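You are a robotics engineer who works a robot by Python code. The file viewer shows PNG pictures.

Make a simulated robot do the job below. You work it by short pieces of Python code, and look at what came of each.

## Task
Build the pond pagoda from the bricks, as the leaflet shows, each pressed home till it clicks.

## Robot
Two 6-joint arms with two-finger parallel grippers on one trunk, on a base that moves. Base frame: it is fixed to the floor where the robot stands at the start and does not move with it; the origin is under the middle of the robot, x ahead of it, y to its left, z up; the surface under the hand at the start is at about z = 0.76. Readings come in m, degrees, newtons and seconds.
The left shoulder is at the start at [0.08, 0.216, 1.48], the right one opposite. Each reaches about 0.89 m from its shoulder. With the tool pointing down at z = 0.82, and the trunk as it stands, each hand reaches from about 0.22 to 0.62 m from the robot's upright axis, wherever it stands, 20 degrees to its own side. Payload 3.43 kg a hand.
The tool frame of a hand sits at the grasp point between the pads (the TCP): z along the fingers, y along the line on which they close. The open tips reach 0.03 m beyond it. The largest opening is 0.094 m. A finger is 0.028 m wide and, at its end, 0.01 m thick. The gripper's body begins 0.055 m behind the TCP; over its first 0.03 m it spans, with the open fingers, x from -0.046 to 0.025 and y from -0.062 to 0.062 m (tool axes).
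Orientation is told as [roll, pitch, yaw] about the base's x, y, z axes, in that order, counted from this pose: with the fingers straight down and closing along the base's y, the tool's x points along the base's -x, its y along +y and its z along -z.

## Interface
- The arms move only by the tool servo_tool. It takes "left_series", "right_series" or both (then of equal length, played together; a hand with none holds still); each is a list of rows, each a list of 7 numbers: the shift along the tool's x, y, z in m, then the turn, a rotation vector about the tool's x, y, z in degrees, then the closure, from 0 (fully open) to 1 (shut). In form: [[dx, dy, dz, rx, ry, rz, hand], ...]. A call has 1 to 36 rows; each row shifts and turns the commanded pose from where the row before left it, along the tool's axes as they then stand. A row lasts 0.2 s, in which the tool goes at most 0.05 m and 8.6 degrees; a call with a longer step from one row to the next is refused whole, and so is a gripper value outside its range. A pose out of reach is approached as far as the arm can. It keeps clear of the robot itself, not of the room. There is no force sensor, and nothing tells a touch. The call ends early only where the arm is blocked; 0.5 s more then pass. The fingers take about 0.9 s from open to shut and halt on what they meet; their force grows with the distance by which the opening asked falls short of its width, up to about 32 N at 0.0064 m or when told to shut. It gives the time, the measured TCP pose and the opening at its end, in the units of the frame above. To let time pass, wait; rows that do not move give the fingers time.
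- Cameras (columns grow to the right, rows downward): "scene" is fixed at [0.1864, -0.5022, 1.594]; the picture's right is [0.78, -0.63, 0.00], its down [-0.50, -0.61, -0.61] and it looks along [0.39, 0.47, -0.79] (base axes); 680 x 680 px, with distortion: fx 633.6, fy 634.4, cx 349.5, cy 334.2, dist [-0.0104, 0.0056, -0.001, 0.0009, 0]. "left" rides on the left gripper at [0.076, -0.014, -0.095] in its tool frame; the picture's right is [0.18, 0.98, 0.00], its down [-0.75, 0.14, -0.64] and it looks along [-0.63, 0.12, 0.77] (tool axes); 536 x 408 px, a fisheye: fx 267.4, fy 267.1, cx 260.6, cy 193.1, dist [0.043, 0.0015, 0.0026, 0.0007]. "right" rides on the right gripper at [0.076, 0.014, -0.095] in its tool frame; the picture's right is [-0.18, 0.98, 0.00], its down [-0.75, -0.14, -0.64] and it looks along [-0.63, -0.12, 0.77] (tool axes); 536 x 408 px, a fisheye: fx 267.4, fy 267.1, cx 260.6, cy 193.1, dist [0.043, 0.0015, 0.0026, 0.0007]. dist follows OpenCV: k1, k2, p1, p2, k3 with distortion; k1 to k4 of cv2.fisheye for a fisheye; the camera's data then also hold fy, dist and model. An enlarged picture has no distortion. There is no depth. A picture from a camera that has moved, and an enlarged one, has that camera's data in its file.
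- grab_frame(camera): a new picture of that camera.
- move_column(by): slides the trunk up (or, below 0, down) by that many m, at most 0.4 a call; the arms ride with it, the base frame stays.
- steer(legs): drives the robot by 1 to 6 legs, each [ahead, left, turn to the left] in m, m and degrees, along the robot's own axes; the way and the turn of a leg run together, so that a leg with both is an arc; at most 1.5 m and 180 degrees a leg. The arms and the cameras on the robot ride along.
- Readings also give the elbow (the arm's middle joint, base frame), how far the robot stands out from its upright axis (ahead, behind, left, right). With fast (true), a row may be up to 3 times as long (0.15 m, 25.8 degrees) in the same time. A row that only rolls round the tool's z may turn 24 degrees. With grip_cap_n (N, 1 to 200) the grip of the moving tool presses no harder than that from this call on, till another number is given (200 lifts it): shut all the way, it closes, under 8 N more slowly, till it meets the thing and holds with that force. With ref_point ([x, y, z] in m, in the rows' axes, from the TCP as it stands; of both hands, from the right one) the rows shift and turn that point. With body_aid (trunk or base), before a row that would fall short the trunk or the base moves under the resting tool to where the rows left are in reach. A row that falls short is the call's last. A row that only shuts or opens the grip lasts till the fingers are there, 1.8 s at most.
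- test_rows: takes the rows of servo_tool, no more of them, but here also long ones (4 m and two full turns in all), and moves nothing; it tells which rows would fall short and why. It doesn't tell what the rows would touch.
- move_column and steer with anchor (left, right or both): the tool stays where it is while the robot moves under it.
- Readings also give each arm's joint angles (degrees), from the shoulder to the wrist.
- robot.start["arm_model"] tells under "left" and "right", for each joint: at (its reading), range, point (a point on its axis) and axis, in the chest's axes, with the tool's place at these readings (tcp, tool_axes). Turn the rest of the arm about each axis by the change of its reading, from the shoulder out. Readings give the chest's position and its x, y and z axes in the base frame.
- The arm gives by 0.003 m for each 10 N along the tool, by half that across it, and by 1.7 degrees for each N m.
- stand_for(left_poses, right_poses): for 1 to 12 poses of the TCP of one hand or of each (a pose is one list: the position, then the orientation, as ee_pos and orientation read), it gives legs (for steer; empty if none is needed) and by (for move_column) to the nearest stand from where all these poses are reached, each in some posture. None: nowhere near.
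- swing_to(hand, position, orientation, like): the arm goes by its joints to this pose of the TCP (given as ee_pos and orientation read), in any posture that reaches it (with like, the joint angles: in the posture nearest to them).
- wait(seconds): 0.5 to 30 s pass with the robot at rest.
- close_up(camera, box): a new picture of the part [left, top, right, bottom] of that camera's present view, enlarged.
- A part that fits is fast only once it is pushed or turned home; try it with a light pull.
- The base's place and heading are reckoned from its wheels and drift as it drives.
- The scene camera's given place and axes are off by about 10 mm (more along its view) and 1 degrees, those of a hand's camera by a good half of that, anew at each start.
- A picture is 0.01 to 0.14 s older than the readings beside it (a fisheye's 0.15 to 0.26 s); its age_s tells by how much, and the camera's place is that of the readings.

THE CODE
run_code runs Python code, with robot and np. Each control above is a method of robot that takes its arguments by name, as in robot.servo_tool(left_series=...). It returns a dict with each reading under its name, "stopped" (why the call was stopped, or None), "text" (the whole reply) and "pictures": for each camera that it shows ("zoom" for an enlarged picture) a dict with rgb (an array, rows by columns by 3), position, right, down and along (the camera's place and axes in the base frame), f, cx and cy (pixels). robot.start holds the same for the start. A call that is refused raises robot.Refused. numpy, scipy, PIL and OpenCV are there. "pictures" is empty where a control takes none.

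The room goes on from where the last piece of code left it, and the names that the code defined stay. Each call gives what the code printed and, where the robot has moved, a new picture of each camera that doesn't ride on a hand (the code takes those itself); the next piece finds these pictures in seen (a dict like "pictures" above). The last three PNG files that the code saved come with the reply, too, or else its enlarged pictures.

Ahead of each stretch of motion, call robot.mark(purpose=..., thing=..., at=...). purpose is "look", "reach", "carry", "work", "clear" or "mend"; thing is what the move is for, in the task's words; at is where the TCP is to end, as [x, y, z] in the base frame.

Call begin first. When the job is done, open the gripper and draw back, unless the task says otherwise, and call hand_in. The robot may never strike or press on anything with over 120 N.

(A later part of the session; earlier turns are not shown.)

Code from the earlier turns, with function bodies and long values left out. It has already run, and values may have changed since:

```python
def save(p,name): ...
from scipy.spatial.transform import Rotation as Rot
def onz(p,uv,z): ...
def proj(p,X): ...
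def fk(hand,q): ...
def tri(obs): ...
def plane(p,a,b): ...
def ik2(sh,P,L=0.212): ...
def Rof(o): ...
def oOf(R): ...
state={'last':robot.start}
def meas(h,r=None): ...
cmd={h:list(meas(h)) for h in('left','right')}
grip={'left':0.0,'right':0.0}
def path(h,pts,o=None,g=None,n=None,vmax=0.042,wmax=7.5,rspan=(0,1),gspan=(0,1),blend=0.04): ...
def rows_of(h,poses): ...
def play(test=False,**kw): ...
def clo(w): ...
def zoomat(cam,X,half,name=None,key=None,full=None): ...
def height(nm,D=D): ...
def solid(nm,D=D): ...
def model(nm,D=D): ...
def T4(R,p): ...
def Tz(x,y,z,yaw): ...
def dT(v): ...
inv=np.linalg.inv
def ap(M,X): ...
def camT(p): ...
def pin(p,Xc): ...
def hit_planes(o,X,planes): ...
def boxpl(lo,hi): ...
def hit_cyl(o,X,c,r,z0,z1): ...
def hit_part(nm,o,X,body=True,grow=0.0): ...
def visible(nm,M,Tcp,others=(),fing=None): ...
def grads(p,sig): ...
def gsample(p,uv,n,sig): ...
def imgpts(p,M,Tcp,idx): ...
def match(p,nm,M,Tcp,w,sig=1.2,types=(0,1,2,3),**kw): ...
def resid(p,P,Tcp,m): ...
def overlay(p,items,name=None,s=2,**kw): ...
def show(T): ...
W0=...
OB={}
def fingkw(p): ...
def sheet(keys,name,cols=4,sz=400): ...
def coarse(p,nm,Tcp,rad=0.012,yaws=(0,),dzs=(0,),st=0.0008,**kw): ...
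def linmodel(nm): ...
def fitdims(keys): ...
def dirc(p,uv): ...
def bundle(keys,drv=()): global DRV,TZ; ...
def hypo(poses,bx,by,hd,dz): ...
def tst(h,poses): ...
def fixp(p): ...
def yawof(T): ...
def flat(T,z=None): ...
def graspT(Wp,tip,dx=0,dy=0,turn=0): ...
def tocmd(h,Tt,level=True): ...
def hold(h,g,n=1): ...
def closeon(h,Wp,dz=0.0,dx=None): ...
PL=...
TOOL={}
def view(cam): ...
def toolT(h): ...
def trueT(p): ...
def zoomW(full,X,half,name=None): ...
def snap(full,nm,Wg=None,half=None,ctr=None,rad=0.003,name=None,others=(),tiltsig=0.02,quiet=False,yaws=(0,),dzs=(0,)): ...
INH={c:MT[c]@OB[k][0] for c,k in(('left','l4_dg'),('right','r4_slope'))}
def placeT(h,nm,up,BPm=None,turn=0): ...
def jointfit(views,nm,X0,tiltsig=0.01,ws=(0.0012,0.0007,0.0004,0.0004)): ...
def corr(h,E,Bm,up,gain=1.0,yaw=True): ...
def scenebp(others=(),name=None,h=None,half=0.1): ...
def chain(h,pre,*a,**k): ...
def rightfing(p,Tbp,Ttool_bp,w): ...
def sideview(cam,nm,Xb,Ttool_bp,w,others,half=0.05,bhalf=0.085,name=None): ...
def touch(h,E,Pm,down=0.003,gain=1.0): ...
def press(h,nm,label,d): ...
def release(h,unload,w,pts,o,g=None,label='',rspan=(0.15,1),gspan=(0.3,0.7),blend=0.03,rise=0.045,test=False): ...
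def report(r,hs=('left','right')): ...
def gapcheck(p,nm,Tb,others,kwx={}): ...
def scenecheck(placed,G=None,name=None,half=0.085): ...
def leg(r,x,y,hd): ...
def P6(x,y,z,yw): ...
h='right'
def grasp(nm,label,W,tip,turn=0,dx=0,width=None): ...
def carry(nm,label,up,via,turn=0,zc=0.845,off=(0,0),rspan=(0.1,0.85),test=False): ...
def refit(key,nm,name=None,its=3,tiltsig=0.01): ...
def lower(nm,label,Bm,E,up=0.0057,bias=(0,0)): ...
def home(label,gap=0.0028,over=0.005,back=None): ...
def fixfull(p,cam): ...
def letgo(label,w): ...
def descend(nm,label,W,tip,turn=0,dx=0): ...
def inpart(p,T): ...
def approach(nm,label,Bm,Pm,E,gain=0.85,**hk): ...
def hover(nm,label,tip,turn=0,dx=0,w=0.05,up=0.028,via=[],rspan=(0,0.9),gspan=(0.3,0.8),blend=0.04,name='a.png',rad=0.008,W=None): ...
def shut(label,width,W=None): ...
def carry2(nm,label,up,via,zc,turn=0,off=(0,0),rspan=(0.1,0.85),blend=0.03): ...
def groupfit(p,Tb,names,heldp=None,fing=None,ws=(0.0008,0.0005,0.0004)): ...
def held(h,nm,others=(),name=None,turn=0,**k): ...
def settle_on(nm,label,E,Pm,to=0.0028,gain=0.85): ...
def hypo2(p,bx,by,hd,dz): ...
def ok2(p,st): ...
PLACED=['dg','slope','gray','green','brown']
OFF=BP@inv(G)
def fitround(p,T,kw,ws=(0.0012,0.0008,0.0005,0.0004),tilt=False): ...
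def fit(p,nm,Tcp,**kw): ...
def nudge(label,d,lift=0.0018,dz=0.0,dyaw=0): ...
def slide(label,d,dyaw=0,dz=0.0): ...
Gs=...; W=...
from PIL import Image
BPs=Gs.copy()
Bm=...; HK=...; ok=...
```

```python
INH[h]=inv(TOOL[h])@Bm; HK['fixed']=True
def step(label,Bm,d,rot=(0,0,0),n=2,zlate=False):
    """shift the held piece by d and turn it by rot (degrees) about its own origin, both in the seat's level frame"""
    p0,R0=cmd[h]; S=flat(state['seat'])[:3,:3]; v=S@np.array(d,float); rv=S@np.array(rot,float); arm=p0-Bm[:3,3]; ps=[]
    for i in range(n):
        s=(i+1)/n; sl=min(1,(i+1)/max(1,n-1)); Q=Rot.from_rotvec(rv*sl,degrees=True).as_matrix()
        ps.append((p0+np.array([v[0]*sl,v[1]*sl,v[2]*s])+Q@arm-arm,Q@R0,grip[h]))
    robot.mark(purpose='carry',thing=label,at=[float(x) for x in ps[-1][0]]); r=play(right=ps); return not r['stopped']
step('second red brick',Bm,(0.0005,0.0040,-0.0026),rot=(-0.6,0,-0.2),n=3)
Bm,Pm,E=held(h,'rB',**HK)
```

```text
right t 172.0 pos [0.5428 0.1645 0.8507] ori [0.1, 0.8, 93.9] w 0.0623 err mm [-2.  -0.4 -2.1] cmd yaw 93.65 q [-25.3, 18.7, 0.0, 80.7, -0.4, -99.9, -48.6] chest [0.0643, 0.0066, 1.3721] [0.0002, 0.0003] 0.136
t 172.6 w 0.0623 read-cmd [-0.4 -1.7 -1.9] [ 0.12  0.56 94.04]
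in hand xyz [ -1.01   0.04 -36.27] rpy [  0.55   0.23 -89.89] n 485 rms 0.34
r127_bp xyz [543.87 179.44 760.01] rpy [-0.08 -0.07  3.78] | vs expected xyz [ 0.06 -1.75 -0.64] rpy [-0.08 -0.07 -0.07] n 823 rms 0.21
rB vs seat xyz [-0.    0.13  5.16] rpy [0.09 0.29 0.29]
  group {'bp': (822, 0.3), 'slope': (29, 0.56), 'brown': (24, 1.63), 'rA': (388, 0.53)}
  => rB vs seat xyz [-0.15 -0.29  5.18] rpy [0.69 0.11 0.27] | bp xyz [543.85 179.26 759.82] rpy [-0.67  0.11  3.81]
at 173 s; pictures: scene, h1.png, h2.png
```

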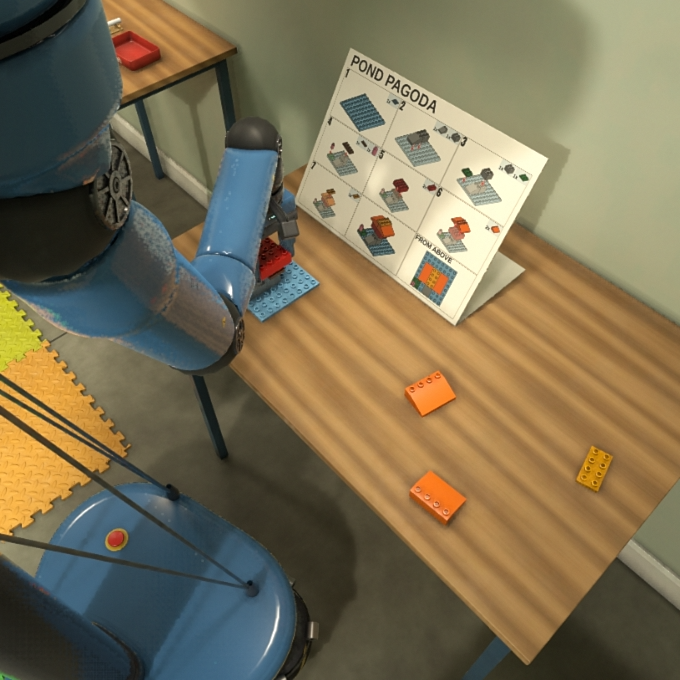

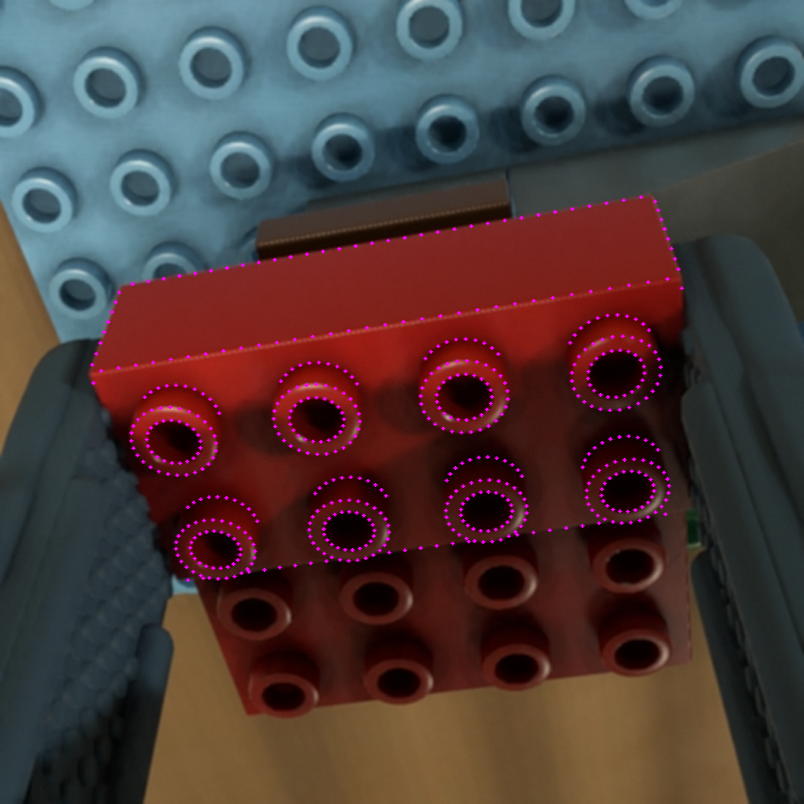

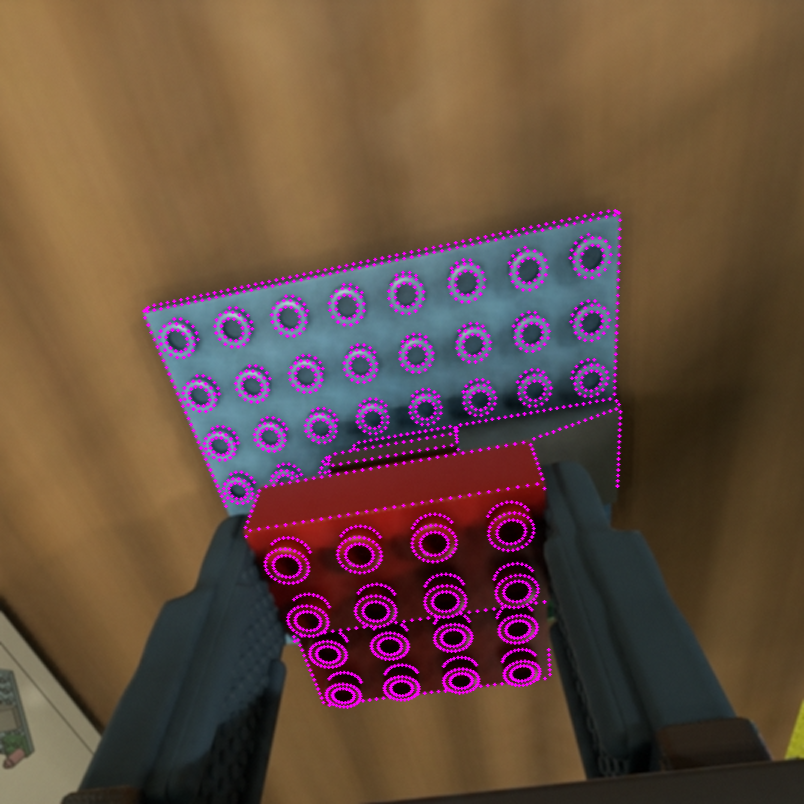

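```python
step('second red brick',Bm,(0.00008,0.0002,-0.0024),rot=(0,0,-0.15),n=3)
Bm,Pm,E=held(h,'rB',**HK)
```

```text
right t 173.6 pos [0.544 0.165 0.85 ] ori [0.0, 0.6, 93.5] w 0.0623 err mm [-0.9 -0.2 -0.4] cmd yaw 93.5 q [-25.3, 18.7, 0.0, 80.4, -0.4, -99.5, -48.1] chest [0.0642, 0.0064, 1.3721] [0.0001, 0.0001] 0.136
t 174.2 w 0.0623 read-cmd [-0.6 -1.8 -1.1] [-0.01  0.47 93.5 ]
in hand xyz [ -1.01   0.02 -36.29] rpy [  0.54   0.21 -89.92] n 484 rms 0.35
r129_bp xyz [544.02 179.32 759.57] rpy [-0.04 -0.08  3.6 ] | vs expected xyz [-0.05 -2.   -0.23] rpy [-0.04 -0.08 -0.25] n 818 rms 0.22
rB vs seat xyz [0.07 0.54 3.2 ] rpy [ 0.14  0.18 -0.08]
  group {'bp': (820, 0.32), 'slope': (35, 0.7), 'brown': (24, 1.33), 'rA': (378, 0.56)}
  => rB vs seat xyz [-0.05  0.15  3.23] rpy [ 0.73  0.01 -0.11] | bp xyz [543.98 179.15 759.38] rpy [-0.63  0.08  3.64]
at 174 s; pictures: scene, h1.png, h2.png
```

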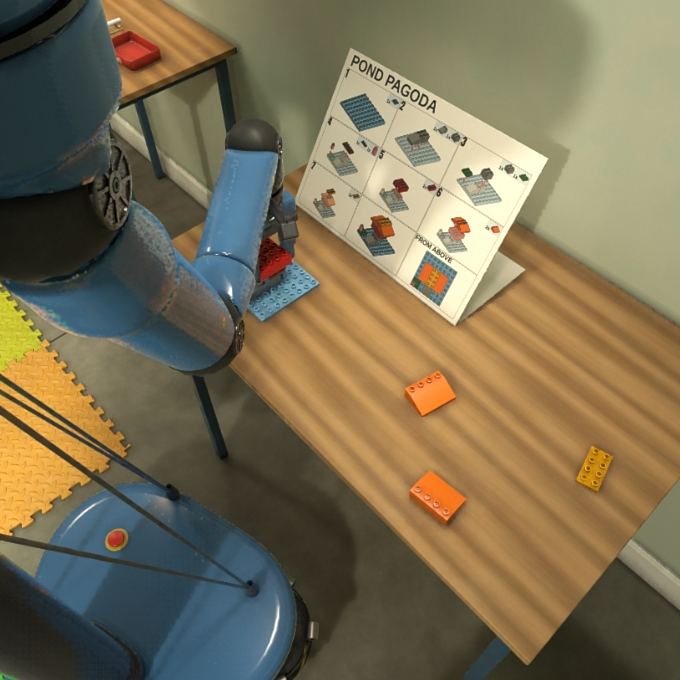

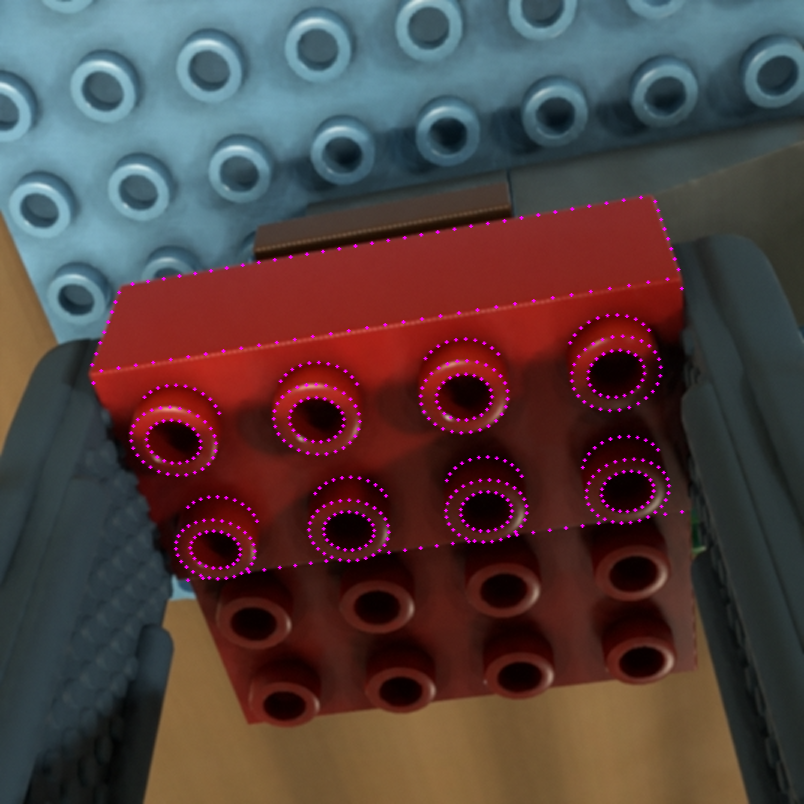

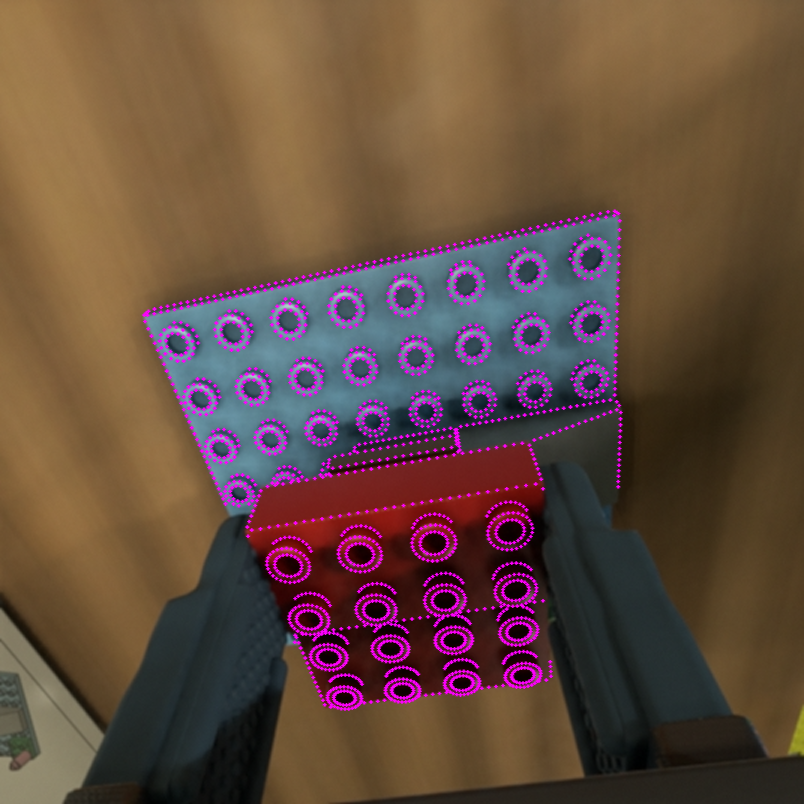

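```python
ok=home('second red brick',gap=0.0028,over=0.0055)
Bm,Pm,E=held(h,'rB',**HK)
```

```text
right t 176.0 pos [0.5444 0.1649 0.846 ] ori [0.1, 0.5, 93.5] w 0.0623 err mm [-0.5 -0.3 -1.6] cmd yaw 93.5 q [-25.2, 18.7, 0.0, 79.8, -0.3, -98.9, -48.2] chest [0.0638, 0.006, 1.372] [-0.0002, -0.0002] 0.136
t 176.6 w 0.0623 read-cmd [ 1.  -1.4 -2.3] [ 0.13  0.58 93.54]
in hand xyz [ -1.13   0.05 -36.24] rpy [  0.38   0.24 -89.88] n 488 rms 0.38
r131_bp xyz [543.81 179.15 760.  ] rpy [-0.21  0.02  3.63] | vs expected xyz [ 1.37 -1.85 -0.98] rpy [-0.21  0.02 -0.22] n 808 rms 0.22
rB vs seat xyz [ 0.1   0.48 -0.07] rpy [ 0.21  0.21 -0.06]
  group {'bp': (806, 0.32), 'slope': (32, 0.49), 'brown': (22, 0.19), 'rA': (396, 0.61)}
  => rB vs seat xyz [-0.03  0.25 -0.11] rpy [ 0.65  0.02 -0.09] | bp xyz [543.77 178.98 759.92] rpy [-0.65  0.21  3.66]
at 177 s; pictures: scene, h1.png, h2.png
```

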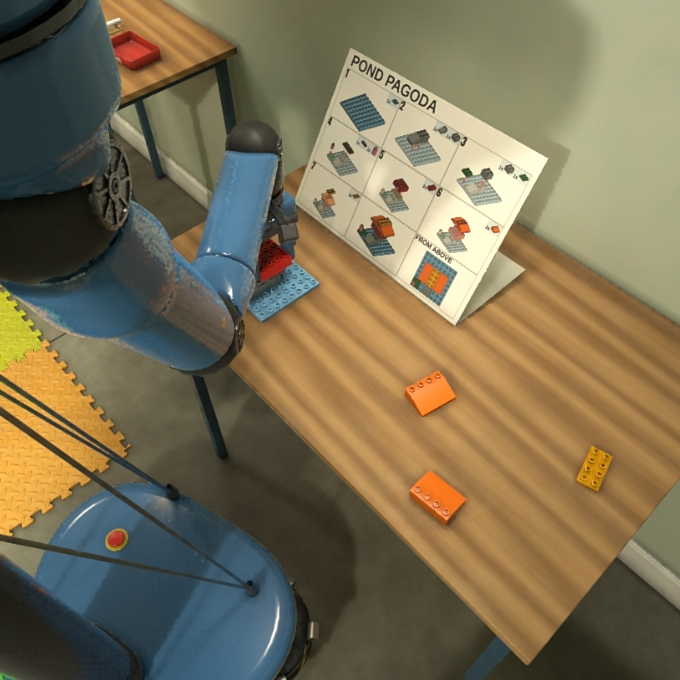

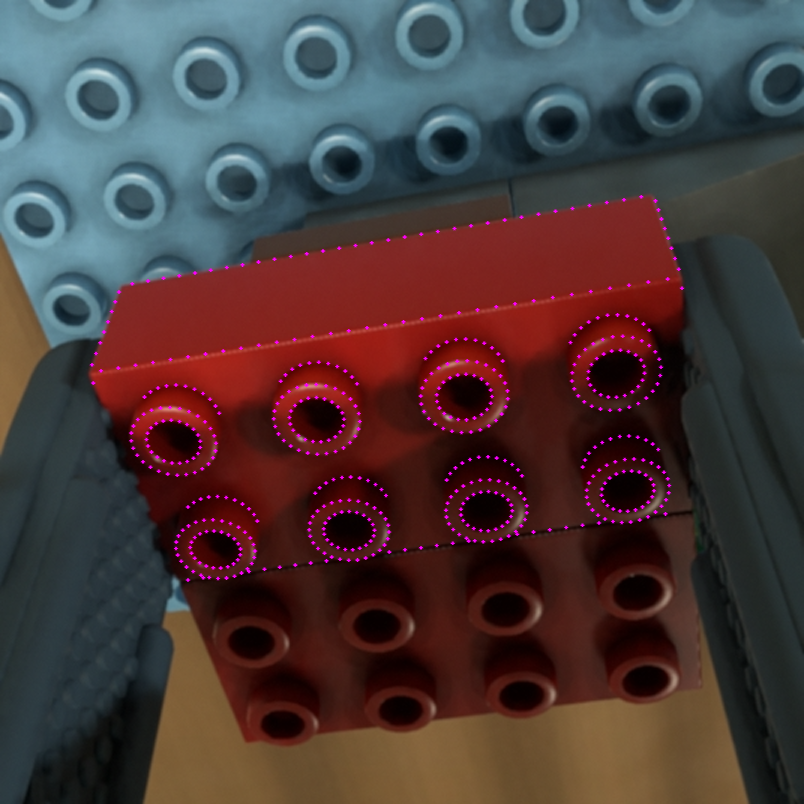

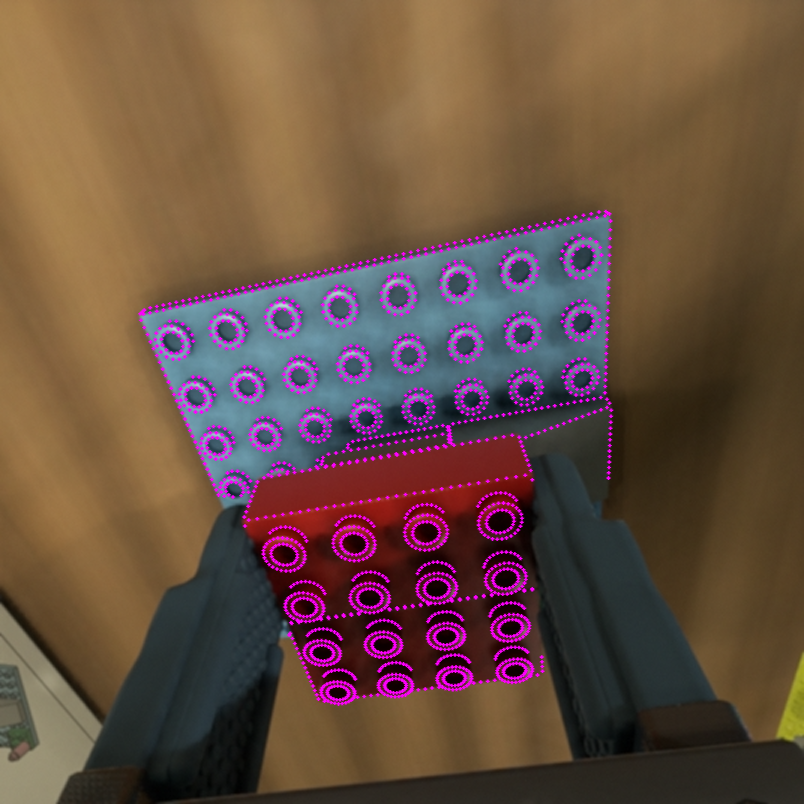

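```python
PL['oA'],PL['oB']=PL['oB'],PL['oA']
print(show(PL['oB']),show(PL['oA']))
for dx in (0.008,-0.008):
    Wq=OFF@W0['oB']; Tg=graspT(Wq,0.0055,dx=dx,turn=180); print(dx,oOf(Tg[:3,:3]),(inv(Wq)@Tg)[:3,3].round(4))
Wq=OFF@W0['oA']; Tg=graspT(Wq,0.0055,dx=0.008,turn=0); print(oOf(Tg[:3,:3]),(inv(Wq)@Tg)[:3,3].round(4))
```

```text
xyz [ 0.  24.  70.4] rpy [  0.   0. -90.] xyz [  0.  -24.   70.4] rpy [ 0.  0. 90.]
0.008 [0.     0.     9.2145] [0.008  0.     0.0355]
-0.008 [0.     0.     9.2145] [-0.008   0.      0.0355]
[ 0.      0.     83.2691] [ 0.008  -0.      0.0355]
at 177 s; pictures: none, as the robot has not moved
```

```python
ok=letgo('second red brick',0.086)
print(ok)
if ok:
    PLACED.append('rB')
    p0=cmd[h][0].copy()
    W=hover('oB','orange slope',0.0055,turn=180,dx=0.008,w=0.086,up=0.028,via=[[p0[0],p0[1],0.886],[0.508,-0.19,0.872]],rspan=(0.15,0.9),gspan=(0.3,0.8),blend=0.025)
    print(show(W)); print(show(OFF@W0['oB']))
    Gs=scenecheck(PLACED,G=flat(BPs,0.7587),name='s.png')
```

```text
right t 177.6 pos [0.5445 0.164  0.8453] ori [0.0, 0.5, 93.5] w 0.0864 err mm [-0.4 -1.2 -2.3] cmd yaw 93.5 q [-25.2, 18.5, 0.0, 79.7, -0.4, -98.6, -48.2] chest [0.0653, 0.0062, 1.3727] [0.0001, 0.0001] 0.136
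True
right t 181.7 pos [ 0.4926 -0.3002  0.8183] ori [0.1, -0.2, 9.1] w 0.0864 err mm [-0.2 -1.4 -3.7] cmd yaw 9.21 q [45.6, -7.5, 0.0, 106.8, 0.2, -99.2, -34.6] chest [0.0653, 0.0061, 1.3727] [0.0001, 0.0] 0.136
read-cmd [ 0.6 -1.2 -5.6] [ 0.17 -0.2   9.19]
r132_oB xyz [ 501.25 -297.22  763.05] rpy [  -0.14    0.13 -170.83] | vs expected xyz [-0.54 -0.16  4.51] rpy [-0.14  0.13 -0.04] n 346 rms 0.36
xyz [ 501.25 -297.22  763.05] rpy [  -0.14    0.13 -170.83]
xyz [ 500.74 -297.47  758.54] rpy [   0.      0.   -170.79]
scene bp xyz [542.79 178.71 758.89] rpy [0.02 0.   3.74] 1049 0.24
  dg gap 0.10 mm tilt [-0.02 -0.11] n 23 rms 0.41
  slope gap 0.13 mm tilt [0.36 0.06] n 173 rms 0.48
gray not seen
  green gap 0.12 mm tilt [-0.07 -0.18] n 225 rms 0.35
  brown gap 0.37 mm tilt [0.04 0.42] n 24 rms 0.28
  pink gap 0.25 mm tilt [ 0.59 -0.18] n 74 rms 0.25
  rA gap -0.07 mm tilt [-0.56  0.11] n 490 rms 0.45
  rB gap 0.09 mm tilt [-0.68 -0.02] n 543 rms 0.35
at 182 s; pictures: scene, a.png, s.png
```

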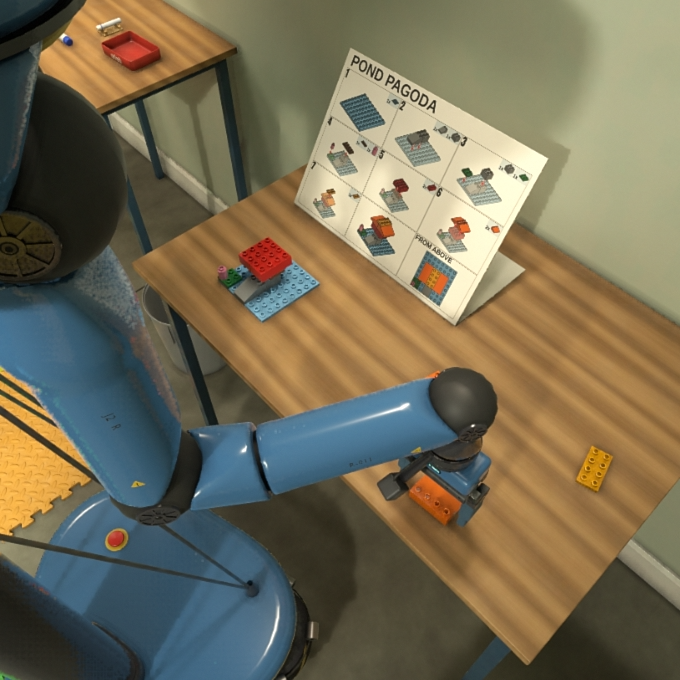

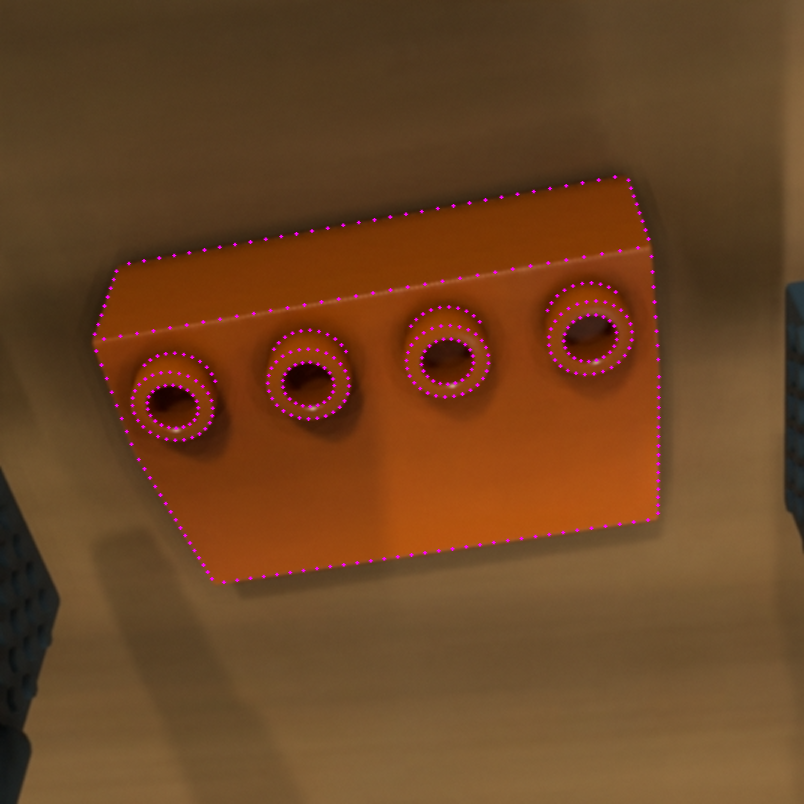

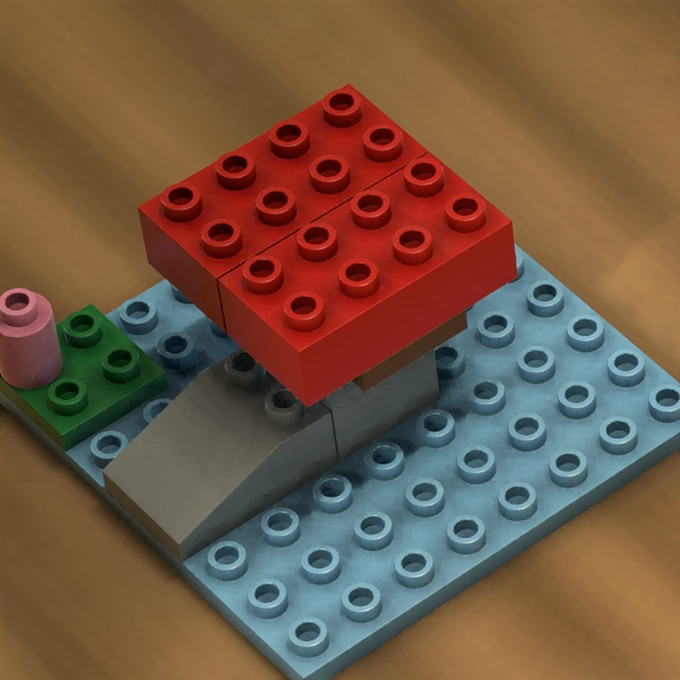

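```python
BPs=Gs.copy(); BP=Tz(0.5435,0.1793,0.7587,3.72)
W2=W.copy(); W2[2,3]=0.7622
ok=grasp('oB','orange slope',W2,0.0055,turn=180,dx=0.008,width=0.063)
if ok:
    p0=cmd[h][0].copy()
    ok=carry2('oB','orange slope',0.0095,via=[[p0[0]+0.012,p0[1]+0.03,0.875],[0.545,0.05,0.895]],zc=0.895,turn=0,off=(0,0),rspan=(0.1,0.85),blend=0.03)
    print(ok, oOf(cmd[h][1]))
    if ok:
        HK=dict(others=PLACED,name='h',ctr=(0,-0.01,0.04),half=0.09)
        Bm,Pm,E=held(h,'oB',**HK)
```

```text
right t 184.3 pos [ 0.4945 -0.2985  0.7952] ori [0.1, -0.2, 9.0] w 0.063 err mm [ 1.1 -0.  -2.5] cmd yaw 9.19 q [45.3, -7.6, 0.0, 102.5, 0.1, -94.9, -34.3] chest [0.0654, 0.0061, 1.3727] [0.0002, 0.0] 0.136
width 0.063
right t 188.6 pos [0.5423 0.1936 0.872 ] ori [-0.1, -0.1, 93.6] w 0.063 err mm [-0.2 -1.7 -2.1] cmd yaw 93.72 q [-27.7, 21.9, 0.0, 79.5, 0.0, -101.2, -45.8] chest [0.0654, 0.0062, 1.3727] [0.0001, 0.0001] 0.136
True [ 0.    0.   93.72]
t 189.2 w 0.063 read-cmd [ 0.6 -1.3 -3.7] [-0.08 -0.14 93.64]
in hand xyz [  8.21  -0.03 -35.15] rpy [ -0.02  -0.08 179.93] n 317 rms 0.34
r134_bp xyz [543.82 180.31 761.8 ] rpy [ 0.13 -0.02  3.63] | vs expected xyz [ 0.91 -0.34 -0.59] rpy [ 0.13 -0.02 -0.09] n 847 rms 0.27
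oB vs seat xyz [ 0.52 -0.31  6.72] rpy [ 0.05 -0.07 -0.06]
  group {'bp': (828, 0.32), 'slope': (44, 0.47), 'green': (20, 0.76), 'brown': (6, 0.4), 'rA': (26, 1.22), 'rB': (467, 0.43)}
  => oB vs seat xyz [ 0.89 -0.32  7.1 ] rpy [ 0.05  0.24 -0.05] | bp xyz [543.83 180.25 761.55] rpy [-0.19 -0.02  3.62]
at 189 s; pictures: scene, h1.png, h2.png
```

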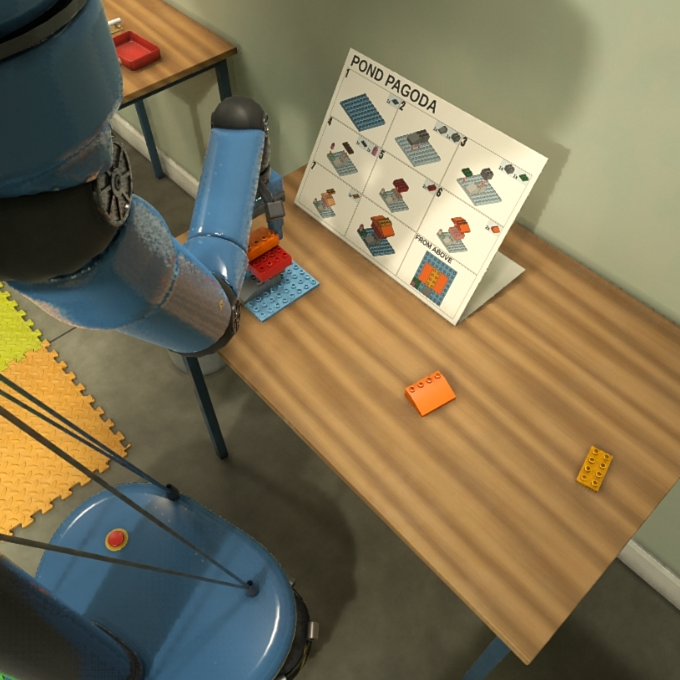

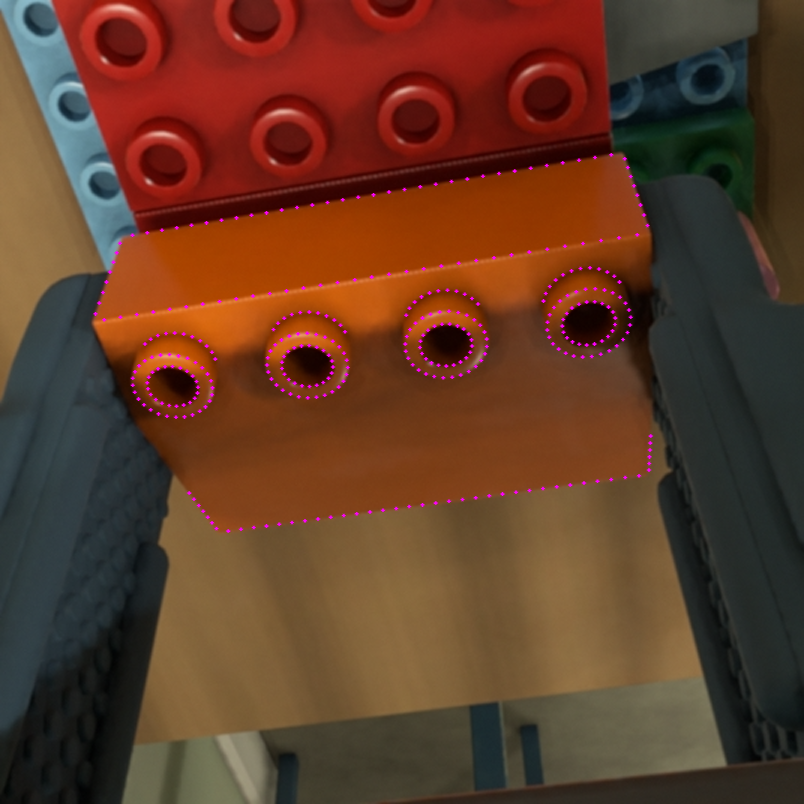

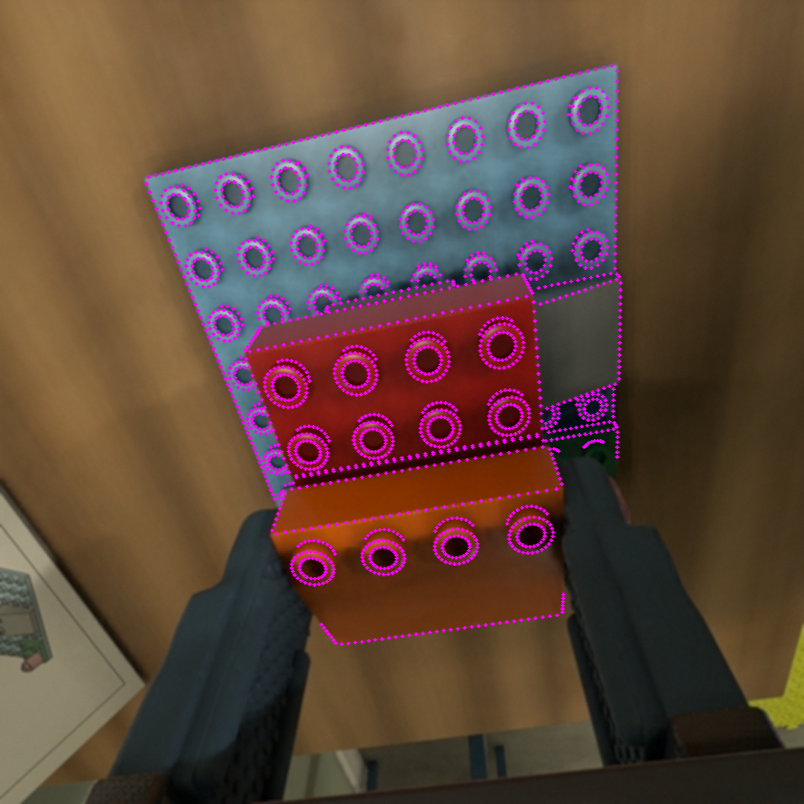

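```python
INH[h]=inv(TOOL[h])@Bm; HK['fixed']=True
def rel(nm,ref,Bm,Pm,name=None,half=0.05):
    V=state['V']; k=state['key']
    Rm=snap(V,ref,Pm@PL[ref],rad=0.001,half=half,quiet=True,others=[(nm,Bm)]+[(n,Pm@PL[n]) for n in PLACED if n!=ref],tiltsig=0.005,name=name); m=OB[state['key']][1]
    print(ref,'in bp',show(inv(Pm@PL[ref])@Rm),len(m['idx']),round(m['rms'],2))
    E=inv(Rm@inv(PL[ref])@PL[nm])@Bm; print('  =>',nm,'vs',ref,show(E)); return E
Er=rel('oB','rB',Bm,Pm,name='r.png')
```

```text
rB in bp xyz [-0.05  0.04  0.  ] rpy [-0.17  0.21 -0.04] 522 0.38
  => oB vs rB xyz [ 1.01 -0.4   7.2 ] rpy [ 0.26  0.41 -0.  ]
at 189 s; pictures: r.png
```

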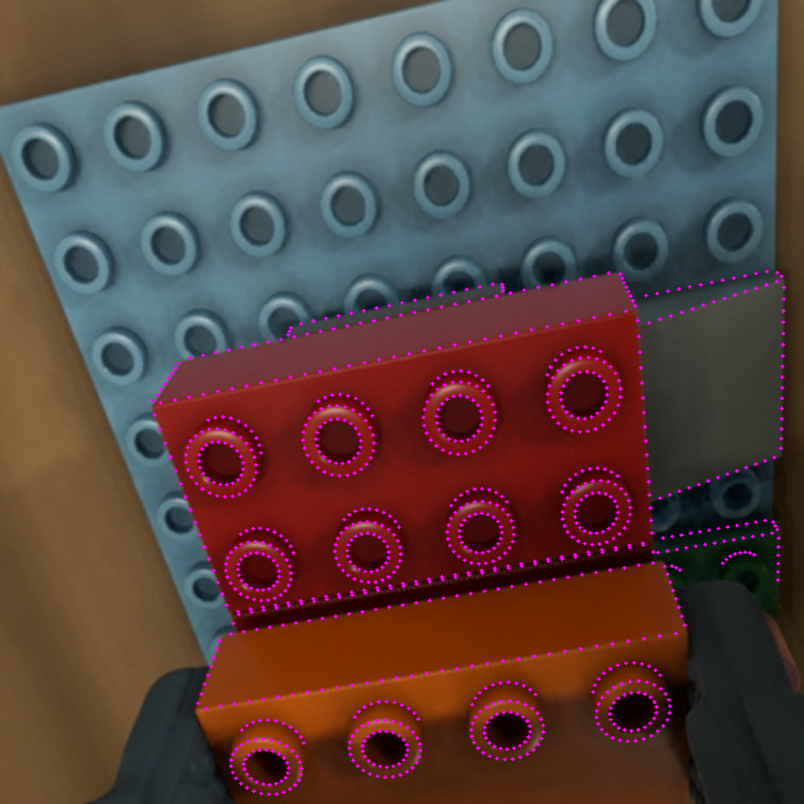

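```python
step('orange slope',Bm,(-0.00095,0.0003,-0.0013),rot=(-0.1,-0.2,0),n=2)
Bm,Pm,E=held(h,'oB',**{**HK,'name':None}); Er=rel('oB','rB',Bm,Pm,name='r.png')
```

```text
right t 189.7 pos [0.5428 0.1961 0.8706] ori [0.3, 0.3, 93.6] w 0.063 err mm [ 0.  -0.3 -2.2] cmd yaw 93.72 q [-27.8, 22.5, 0.0, 78.4, 0.0, -101.3, -45.6] chest [0.0655, 0.0063, 1.3727] [0.0002, 0.0002] 0.136
t 190.3 w 0.063 read-cmd [ 0.2 -1.7 -3.3] [ 0.26  0.25 93.65]
in hand xyz [  8.17  -0.01 -35.1 ] rpy [ -0.05  -0.1  179.93] n 318 rms 0.32
r137_bp xyz [543.64 179.25 761.15] rpy [ 0.15 -0.04  3.64] | vs expected xyz [ 0.22 -1.72 -0.86] rpy [ 0.15 -0.04 -0.08] n 848 rms 0.28
oB vs seat xyz [-1.39  0.12  6.03] rpy [-0.32 -0.48 -0.06]
  group {'bp': (830, 0.33), 'slope': (44, 0.41), 'green': (28, 0.51), 'rA': (36, 0.43), 'rB': (476, 0.44)}
  => oB vs seat xyz [-0.95  0.08  6.46] rpy [-0.3  -0.11 -0.06] | bp xyz [543.65 179.2  760.88] rpy [-0.22 -0.02  3.63]
rB in bp xyz [-0.07  0.01 -0.  ] rpy [-0.17  0.2  -0.08] 520 0.35
  => oB vs rB xyz [-0.86 -0.    6.59] rpy [-0.1   0.06  0.03]
at 190 s; pictures: scene, r.png
```

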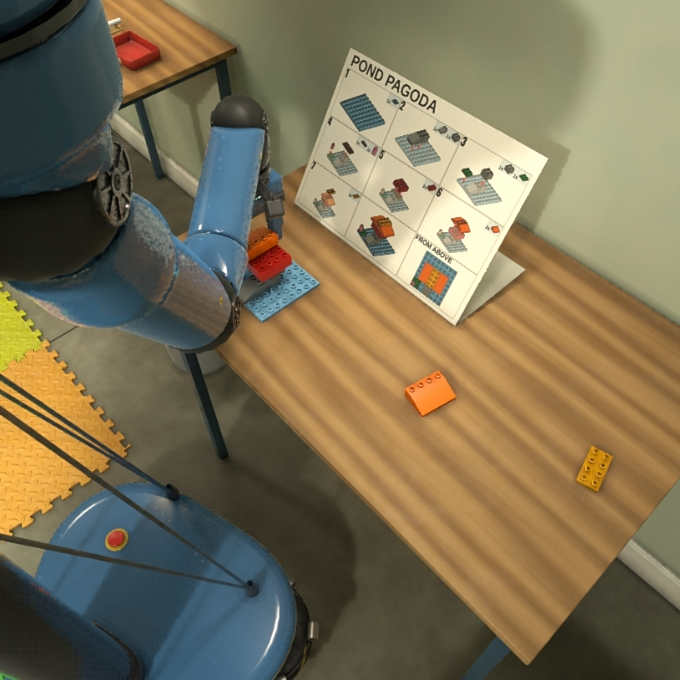

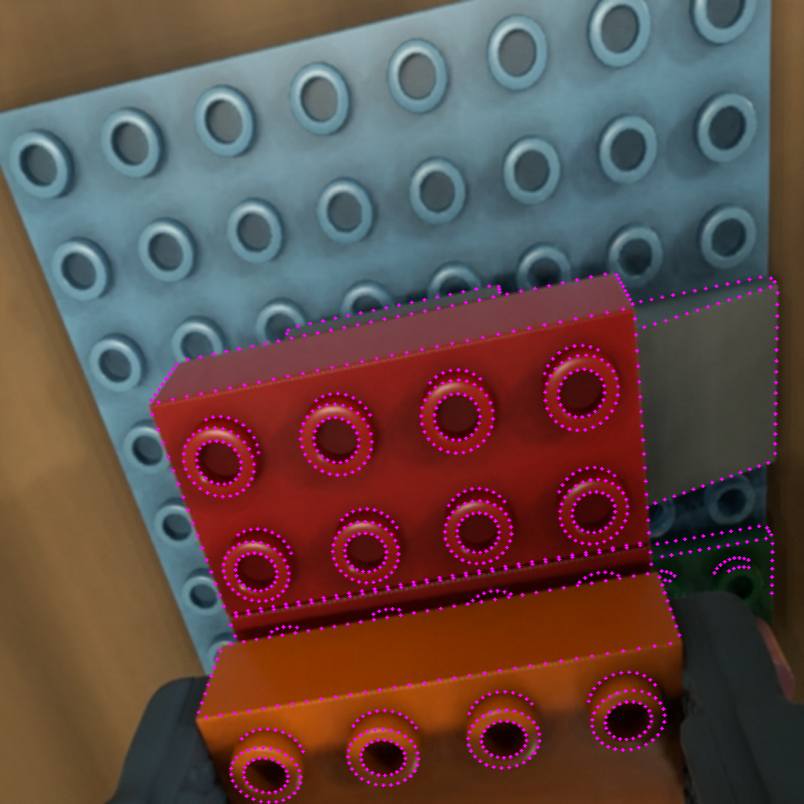

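```python
step('orange slope',Bm,(0.00058,0.0,-0.0036),rot=(0,0,0),n=3)
Bm,Pm,E=held(h,'oB',**{**HK,'name':None}); Er=rel('oB','rB',Bm,Pm,name='r.png')
```

```text
right t 191.0 pos [0.5436 0.1957 0.8673] ori [0.3, 0.3, 93.6] w 0.063 err mm [ 0.8 -0.1 -1.9] cmd yaw 93.72 q [-27.7, 22.4, 0.0, 78.0, 0.0, -100.8, -45.8] chest [0.0654, 0.0063, 1.3727] [0.0002, 0.0001] 0.136
t 191.6 w 0.063 read-cmd [ 1.  -1.6 -2.9] [ 0.19  0.21 93.74]
in hand xyz [  8.17  -0.01 -35.11] rpy [ -0.05  -0.1  179.94] n 316 rms 0.34
r140_bp xyz [543.8  179.52 760.69] rpy [ 0.17 -0.05  3.84] | vs expected xyz [ 1.26 -1.46 -0.96] rpy [ 0.17 -0.05  0.12] n 845 rms 0.27
oB vs seat xyz [-0.59  0.07  2.89] rpy [-0.26 -0.46 -0.17]
  group {'bp': (822, 0.32), 'slope': (43, 0.38), 'green': (22, 0.88), 'rA': (31, 0.9), 'rB': (479, 0.43)}
  => oB vs seat xyz [-0.28  0.04  3.26] rpy [-0.25 -0.18 -0.17] | bp xyz [543.82 179.48 760.44] rpy [-0.11 -0.03  3.84]
rB in bp xyz [-0.02  0.02 -0.06] rpy [-0.23  0.15 -0.06] 524 0.38
  => oB vs rB xyz [-0.17 -0.05  3.48] rpy [-0.1   0.05 -0.11]
at 192 s; pictures: scene, r.png
```

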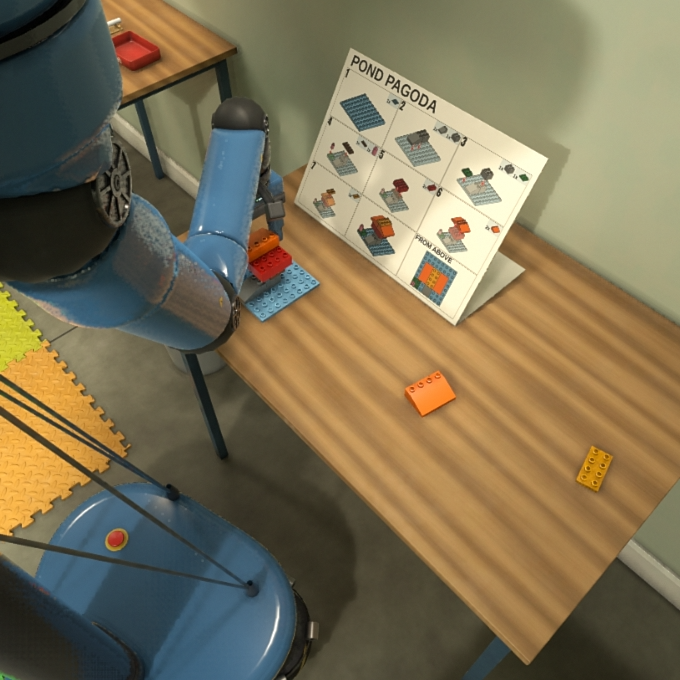

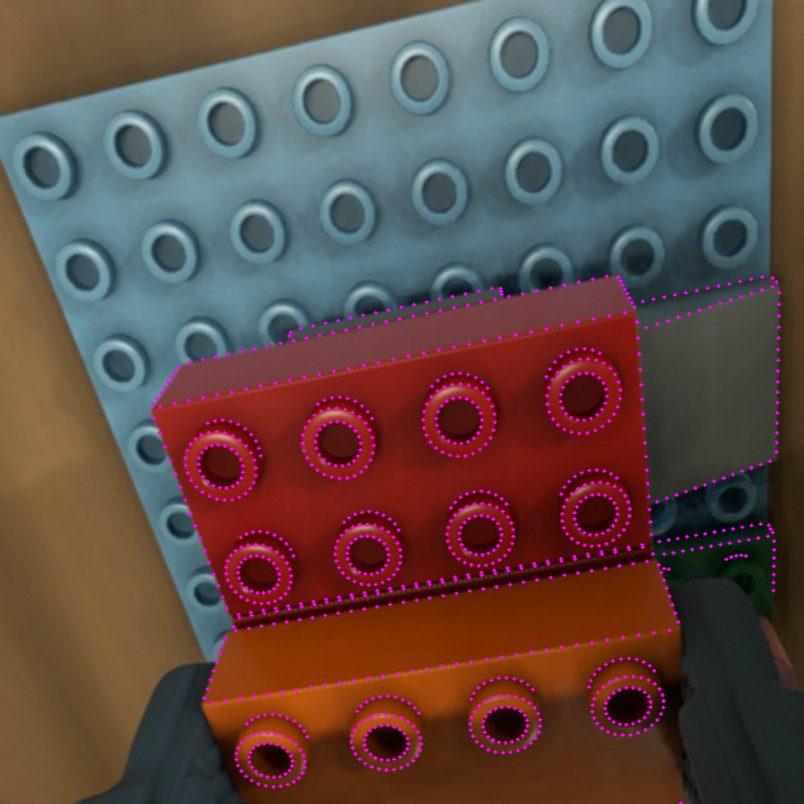

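```python
ok=home('orange slope',gap=0.0028,over=0.007)
Bm,Pm,E=held(h,'oB',**{**HK,'name':None}); Er=rel('oB','rB',Bm,Pm,name='r.png')
```

```text
right t 193.3 pos [0.5423 0.1967 0.8665] ori [0.0, 0.2, 93.6] w 0.063 err mm [-0.5  0.9  0.1] cmd yaw 93.72 q [-27.9, 22.3, 0.0, 77.8, -0.1, -100.2, -45.6] chest [0.0653, 0.0063, 1.3725] [0.0001, 0.0001] 0.136
t 193.9 w 0.063 read-cmd [-0.4 -0.4 -1.5] [-0.08  0.11 93.64]
in hand xyz [  8.15  -0.   -35.11] rpy [ -0.07  -0.13 179.92] n 316 rms 0.4
r143_bp xyz [544.01 178.59 760.2 ] rpy [ 0.16 -0.14  3.73] | vs expected xyz [ 0.06 -1.13  0.04] rpy [ 0.16 -0.14  0.01] n 837 rms 0.26
oB vs seat xyz [-1.57  0.16  0.59] rpy [-0.08 -0.36 -0.16]
  group {'bp': (813, 0.33), 'slope': (43, 0.32), 'green': (22, 0.94), 'rA': (22, 1.83), 'rB': (367, 1.05)}
  => oB vs seat xyz [-1.86  0.09  0.43] rpy [-0.03 -0.6  -0.16] | bp xyz [544.02 178.61 760.26] rpy [ 0.41 -0.09  3.73]
rB in bp xyz [-0.04  1.05  0.28] rpy [-1.61  0.16 -0.05] 528 0.34
  => oB vs rB xyz [-0.24  0.05  1.29] rpy [ 0.13  1.01 -0.12]
at 194 s; pictures: scene, r.png
```

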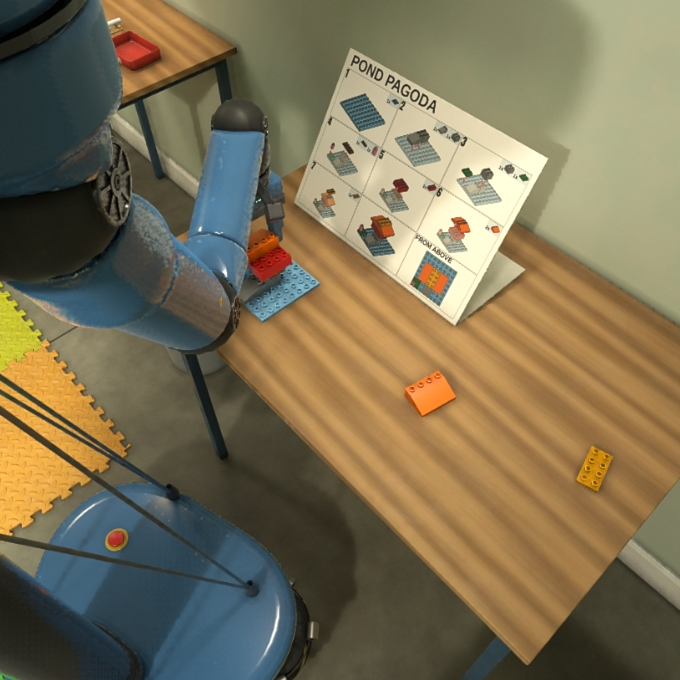

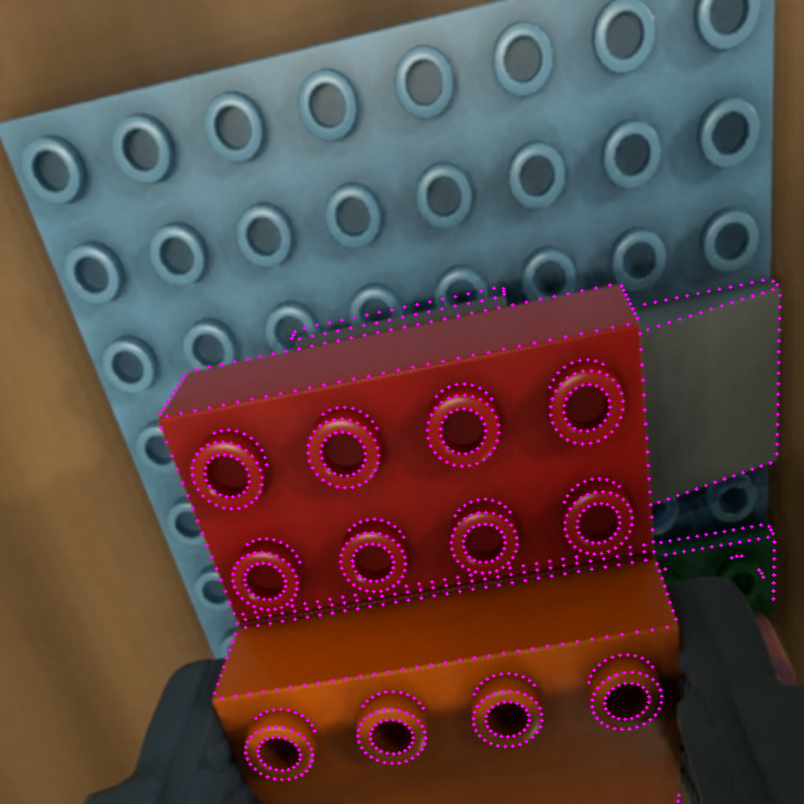

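```python
S=view('scene'); p=zoomW(S,ap(BPs,[[0,0,0.04]])[0],0.07); save(p,'s.png')
L=view('left'); p=zoomW(L,ap(BP,[[0,0,0.04]])[0],0.09); save(p,'l.png')
Image.fromarray(L['rgb']).save('l0.png')
```

```text
at 194 s; pictures: s.png, l.png, l0.png
```

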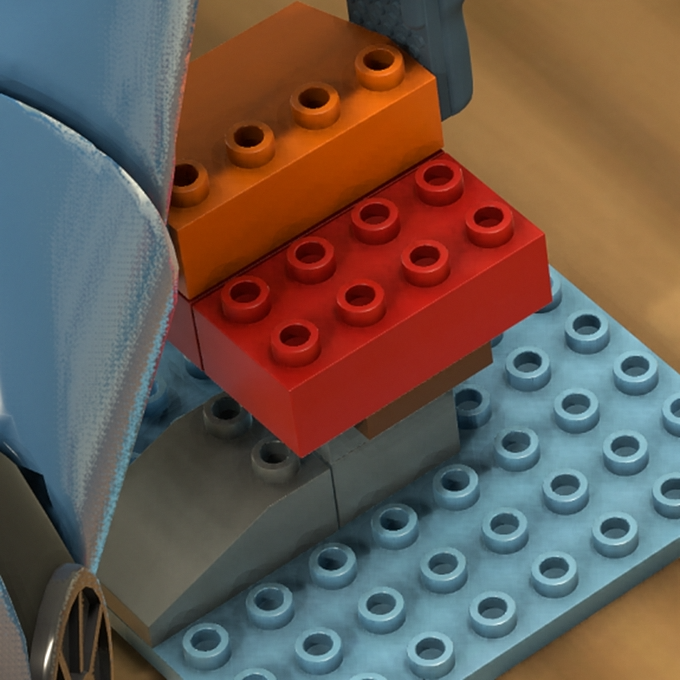

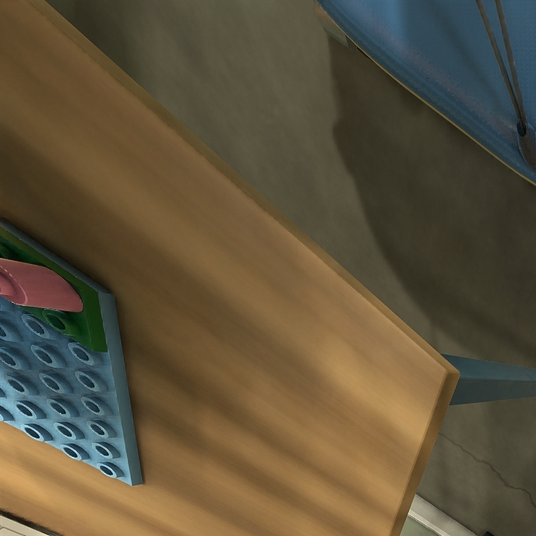

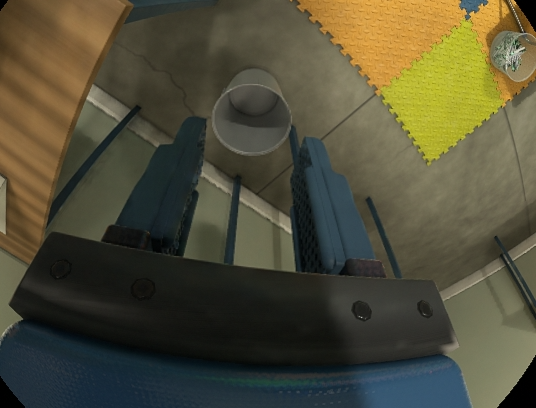

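```python
def scenefree(names,allp,G=None,name=None,half=0.085,zc=0.035):
    G=flat(BPs,0.7587) if G is None else G; S=view('scene'); p=zoomW(S,ap(G,[[0,0,zc]])[0],half); Ci=inv(p['T']); kw={'others':[(n,Ci@G@PL[n]) for n in allp]}
    T=coarse(p,'bp',Ci@G,rad=0.004,st=0.0005,**kw); T,m=fit(p,'bp',T,tiltsig=0.001,**kw); print('scene bp',show(p['T']@T),len(m['idx']),round(m['rms'],2)); out={}
    for n in names:
        kw={'others':[(k,T@PL[k]) for k in allp if k!=n]}
        X=coarse(p,n,T@PL[n],rad=0.002,st=0.0005,**kw); X,m=fit(p,n,X,tiltsig=0.05,**kw); out[n]=X
        print('  ',n,show(inv(T@Tz(*PL[n][:3,3],0))@X),len(m['idx']),round(m['rms'],2))
    if name: overlay(p,[('bp',T)]+[(n,out.get(n,T@PL[n])) for n in allp],name,s=1.5)
    return p['T']@T,p,T,out
o=scenefree(['slope','rB','oB'],PLACED+['oB'],name='s2.png')
p=zoomW(S,ap(BPs,[[0,-0.016,0.025]])[0],0.035); save(p,'s.png')
p=zoomW(S,ap(BPs,[[0,0.0,0.07]])[0],0.035); save(p,'s3.png')
```

```text
scene bp xyz [543.11 178.62 758.85] rpy [-0.02 -0.03  3.83] 966 0.25
   slope xyz [-0.04  0.62 -0.57] rpy [0.5  1.11 1.04] 149 0.45
   rB xyz [-0.22  0.39  0.98] rpy [-0.96  0.1  -0.02] 514 0.28
   oB xyz [0.55 2.   0.21] rpy [ -0.09  -0.13 -90.16] 332 0.32
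at 194 s; pictures: s2.png, s.png, s3.png
```

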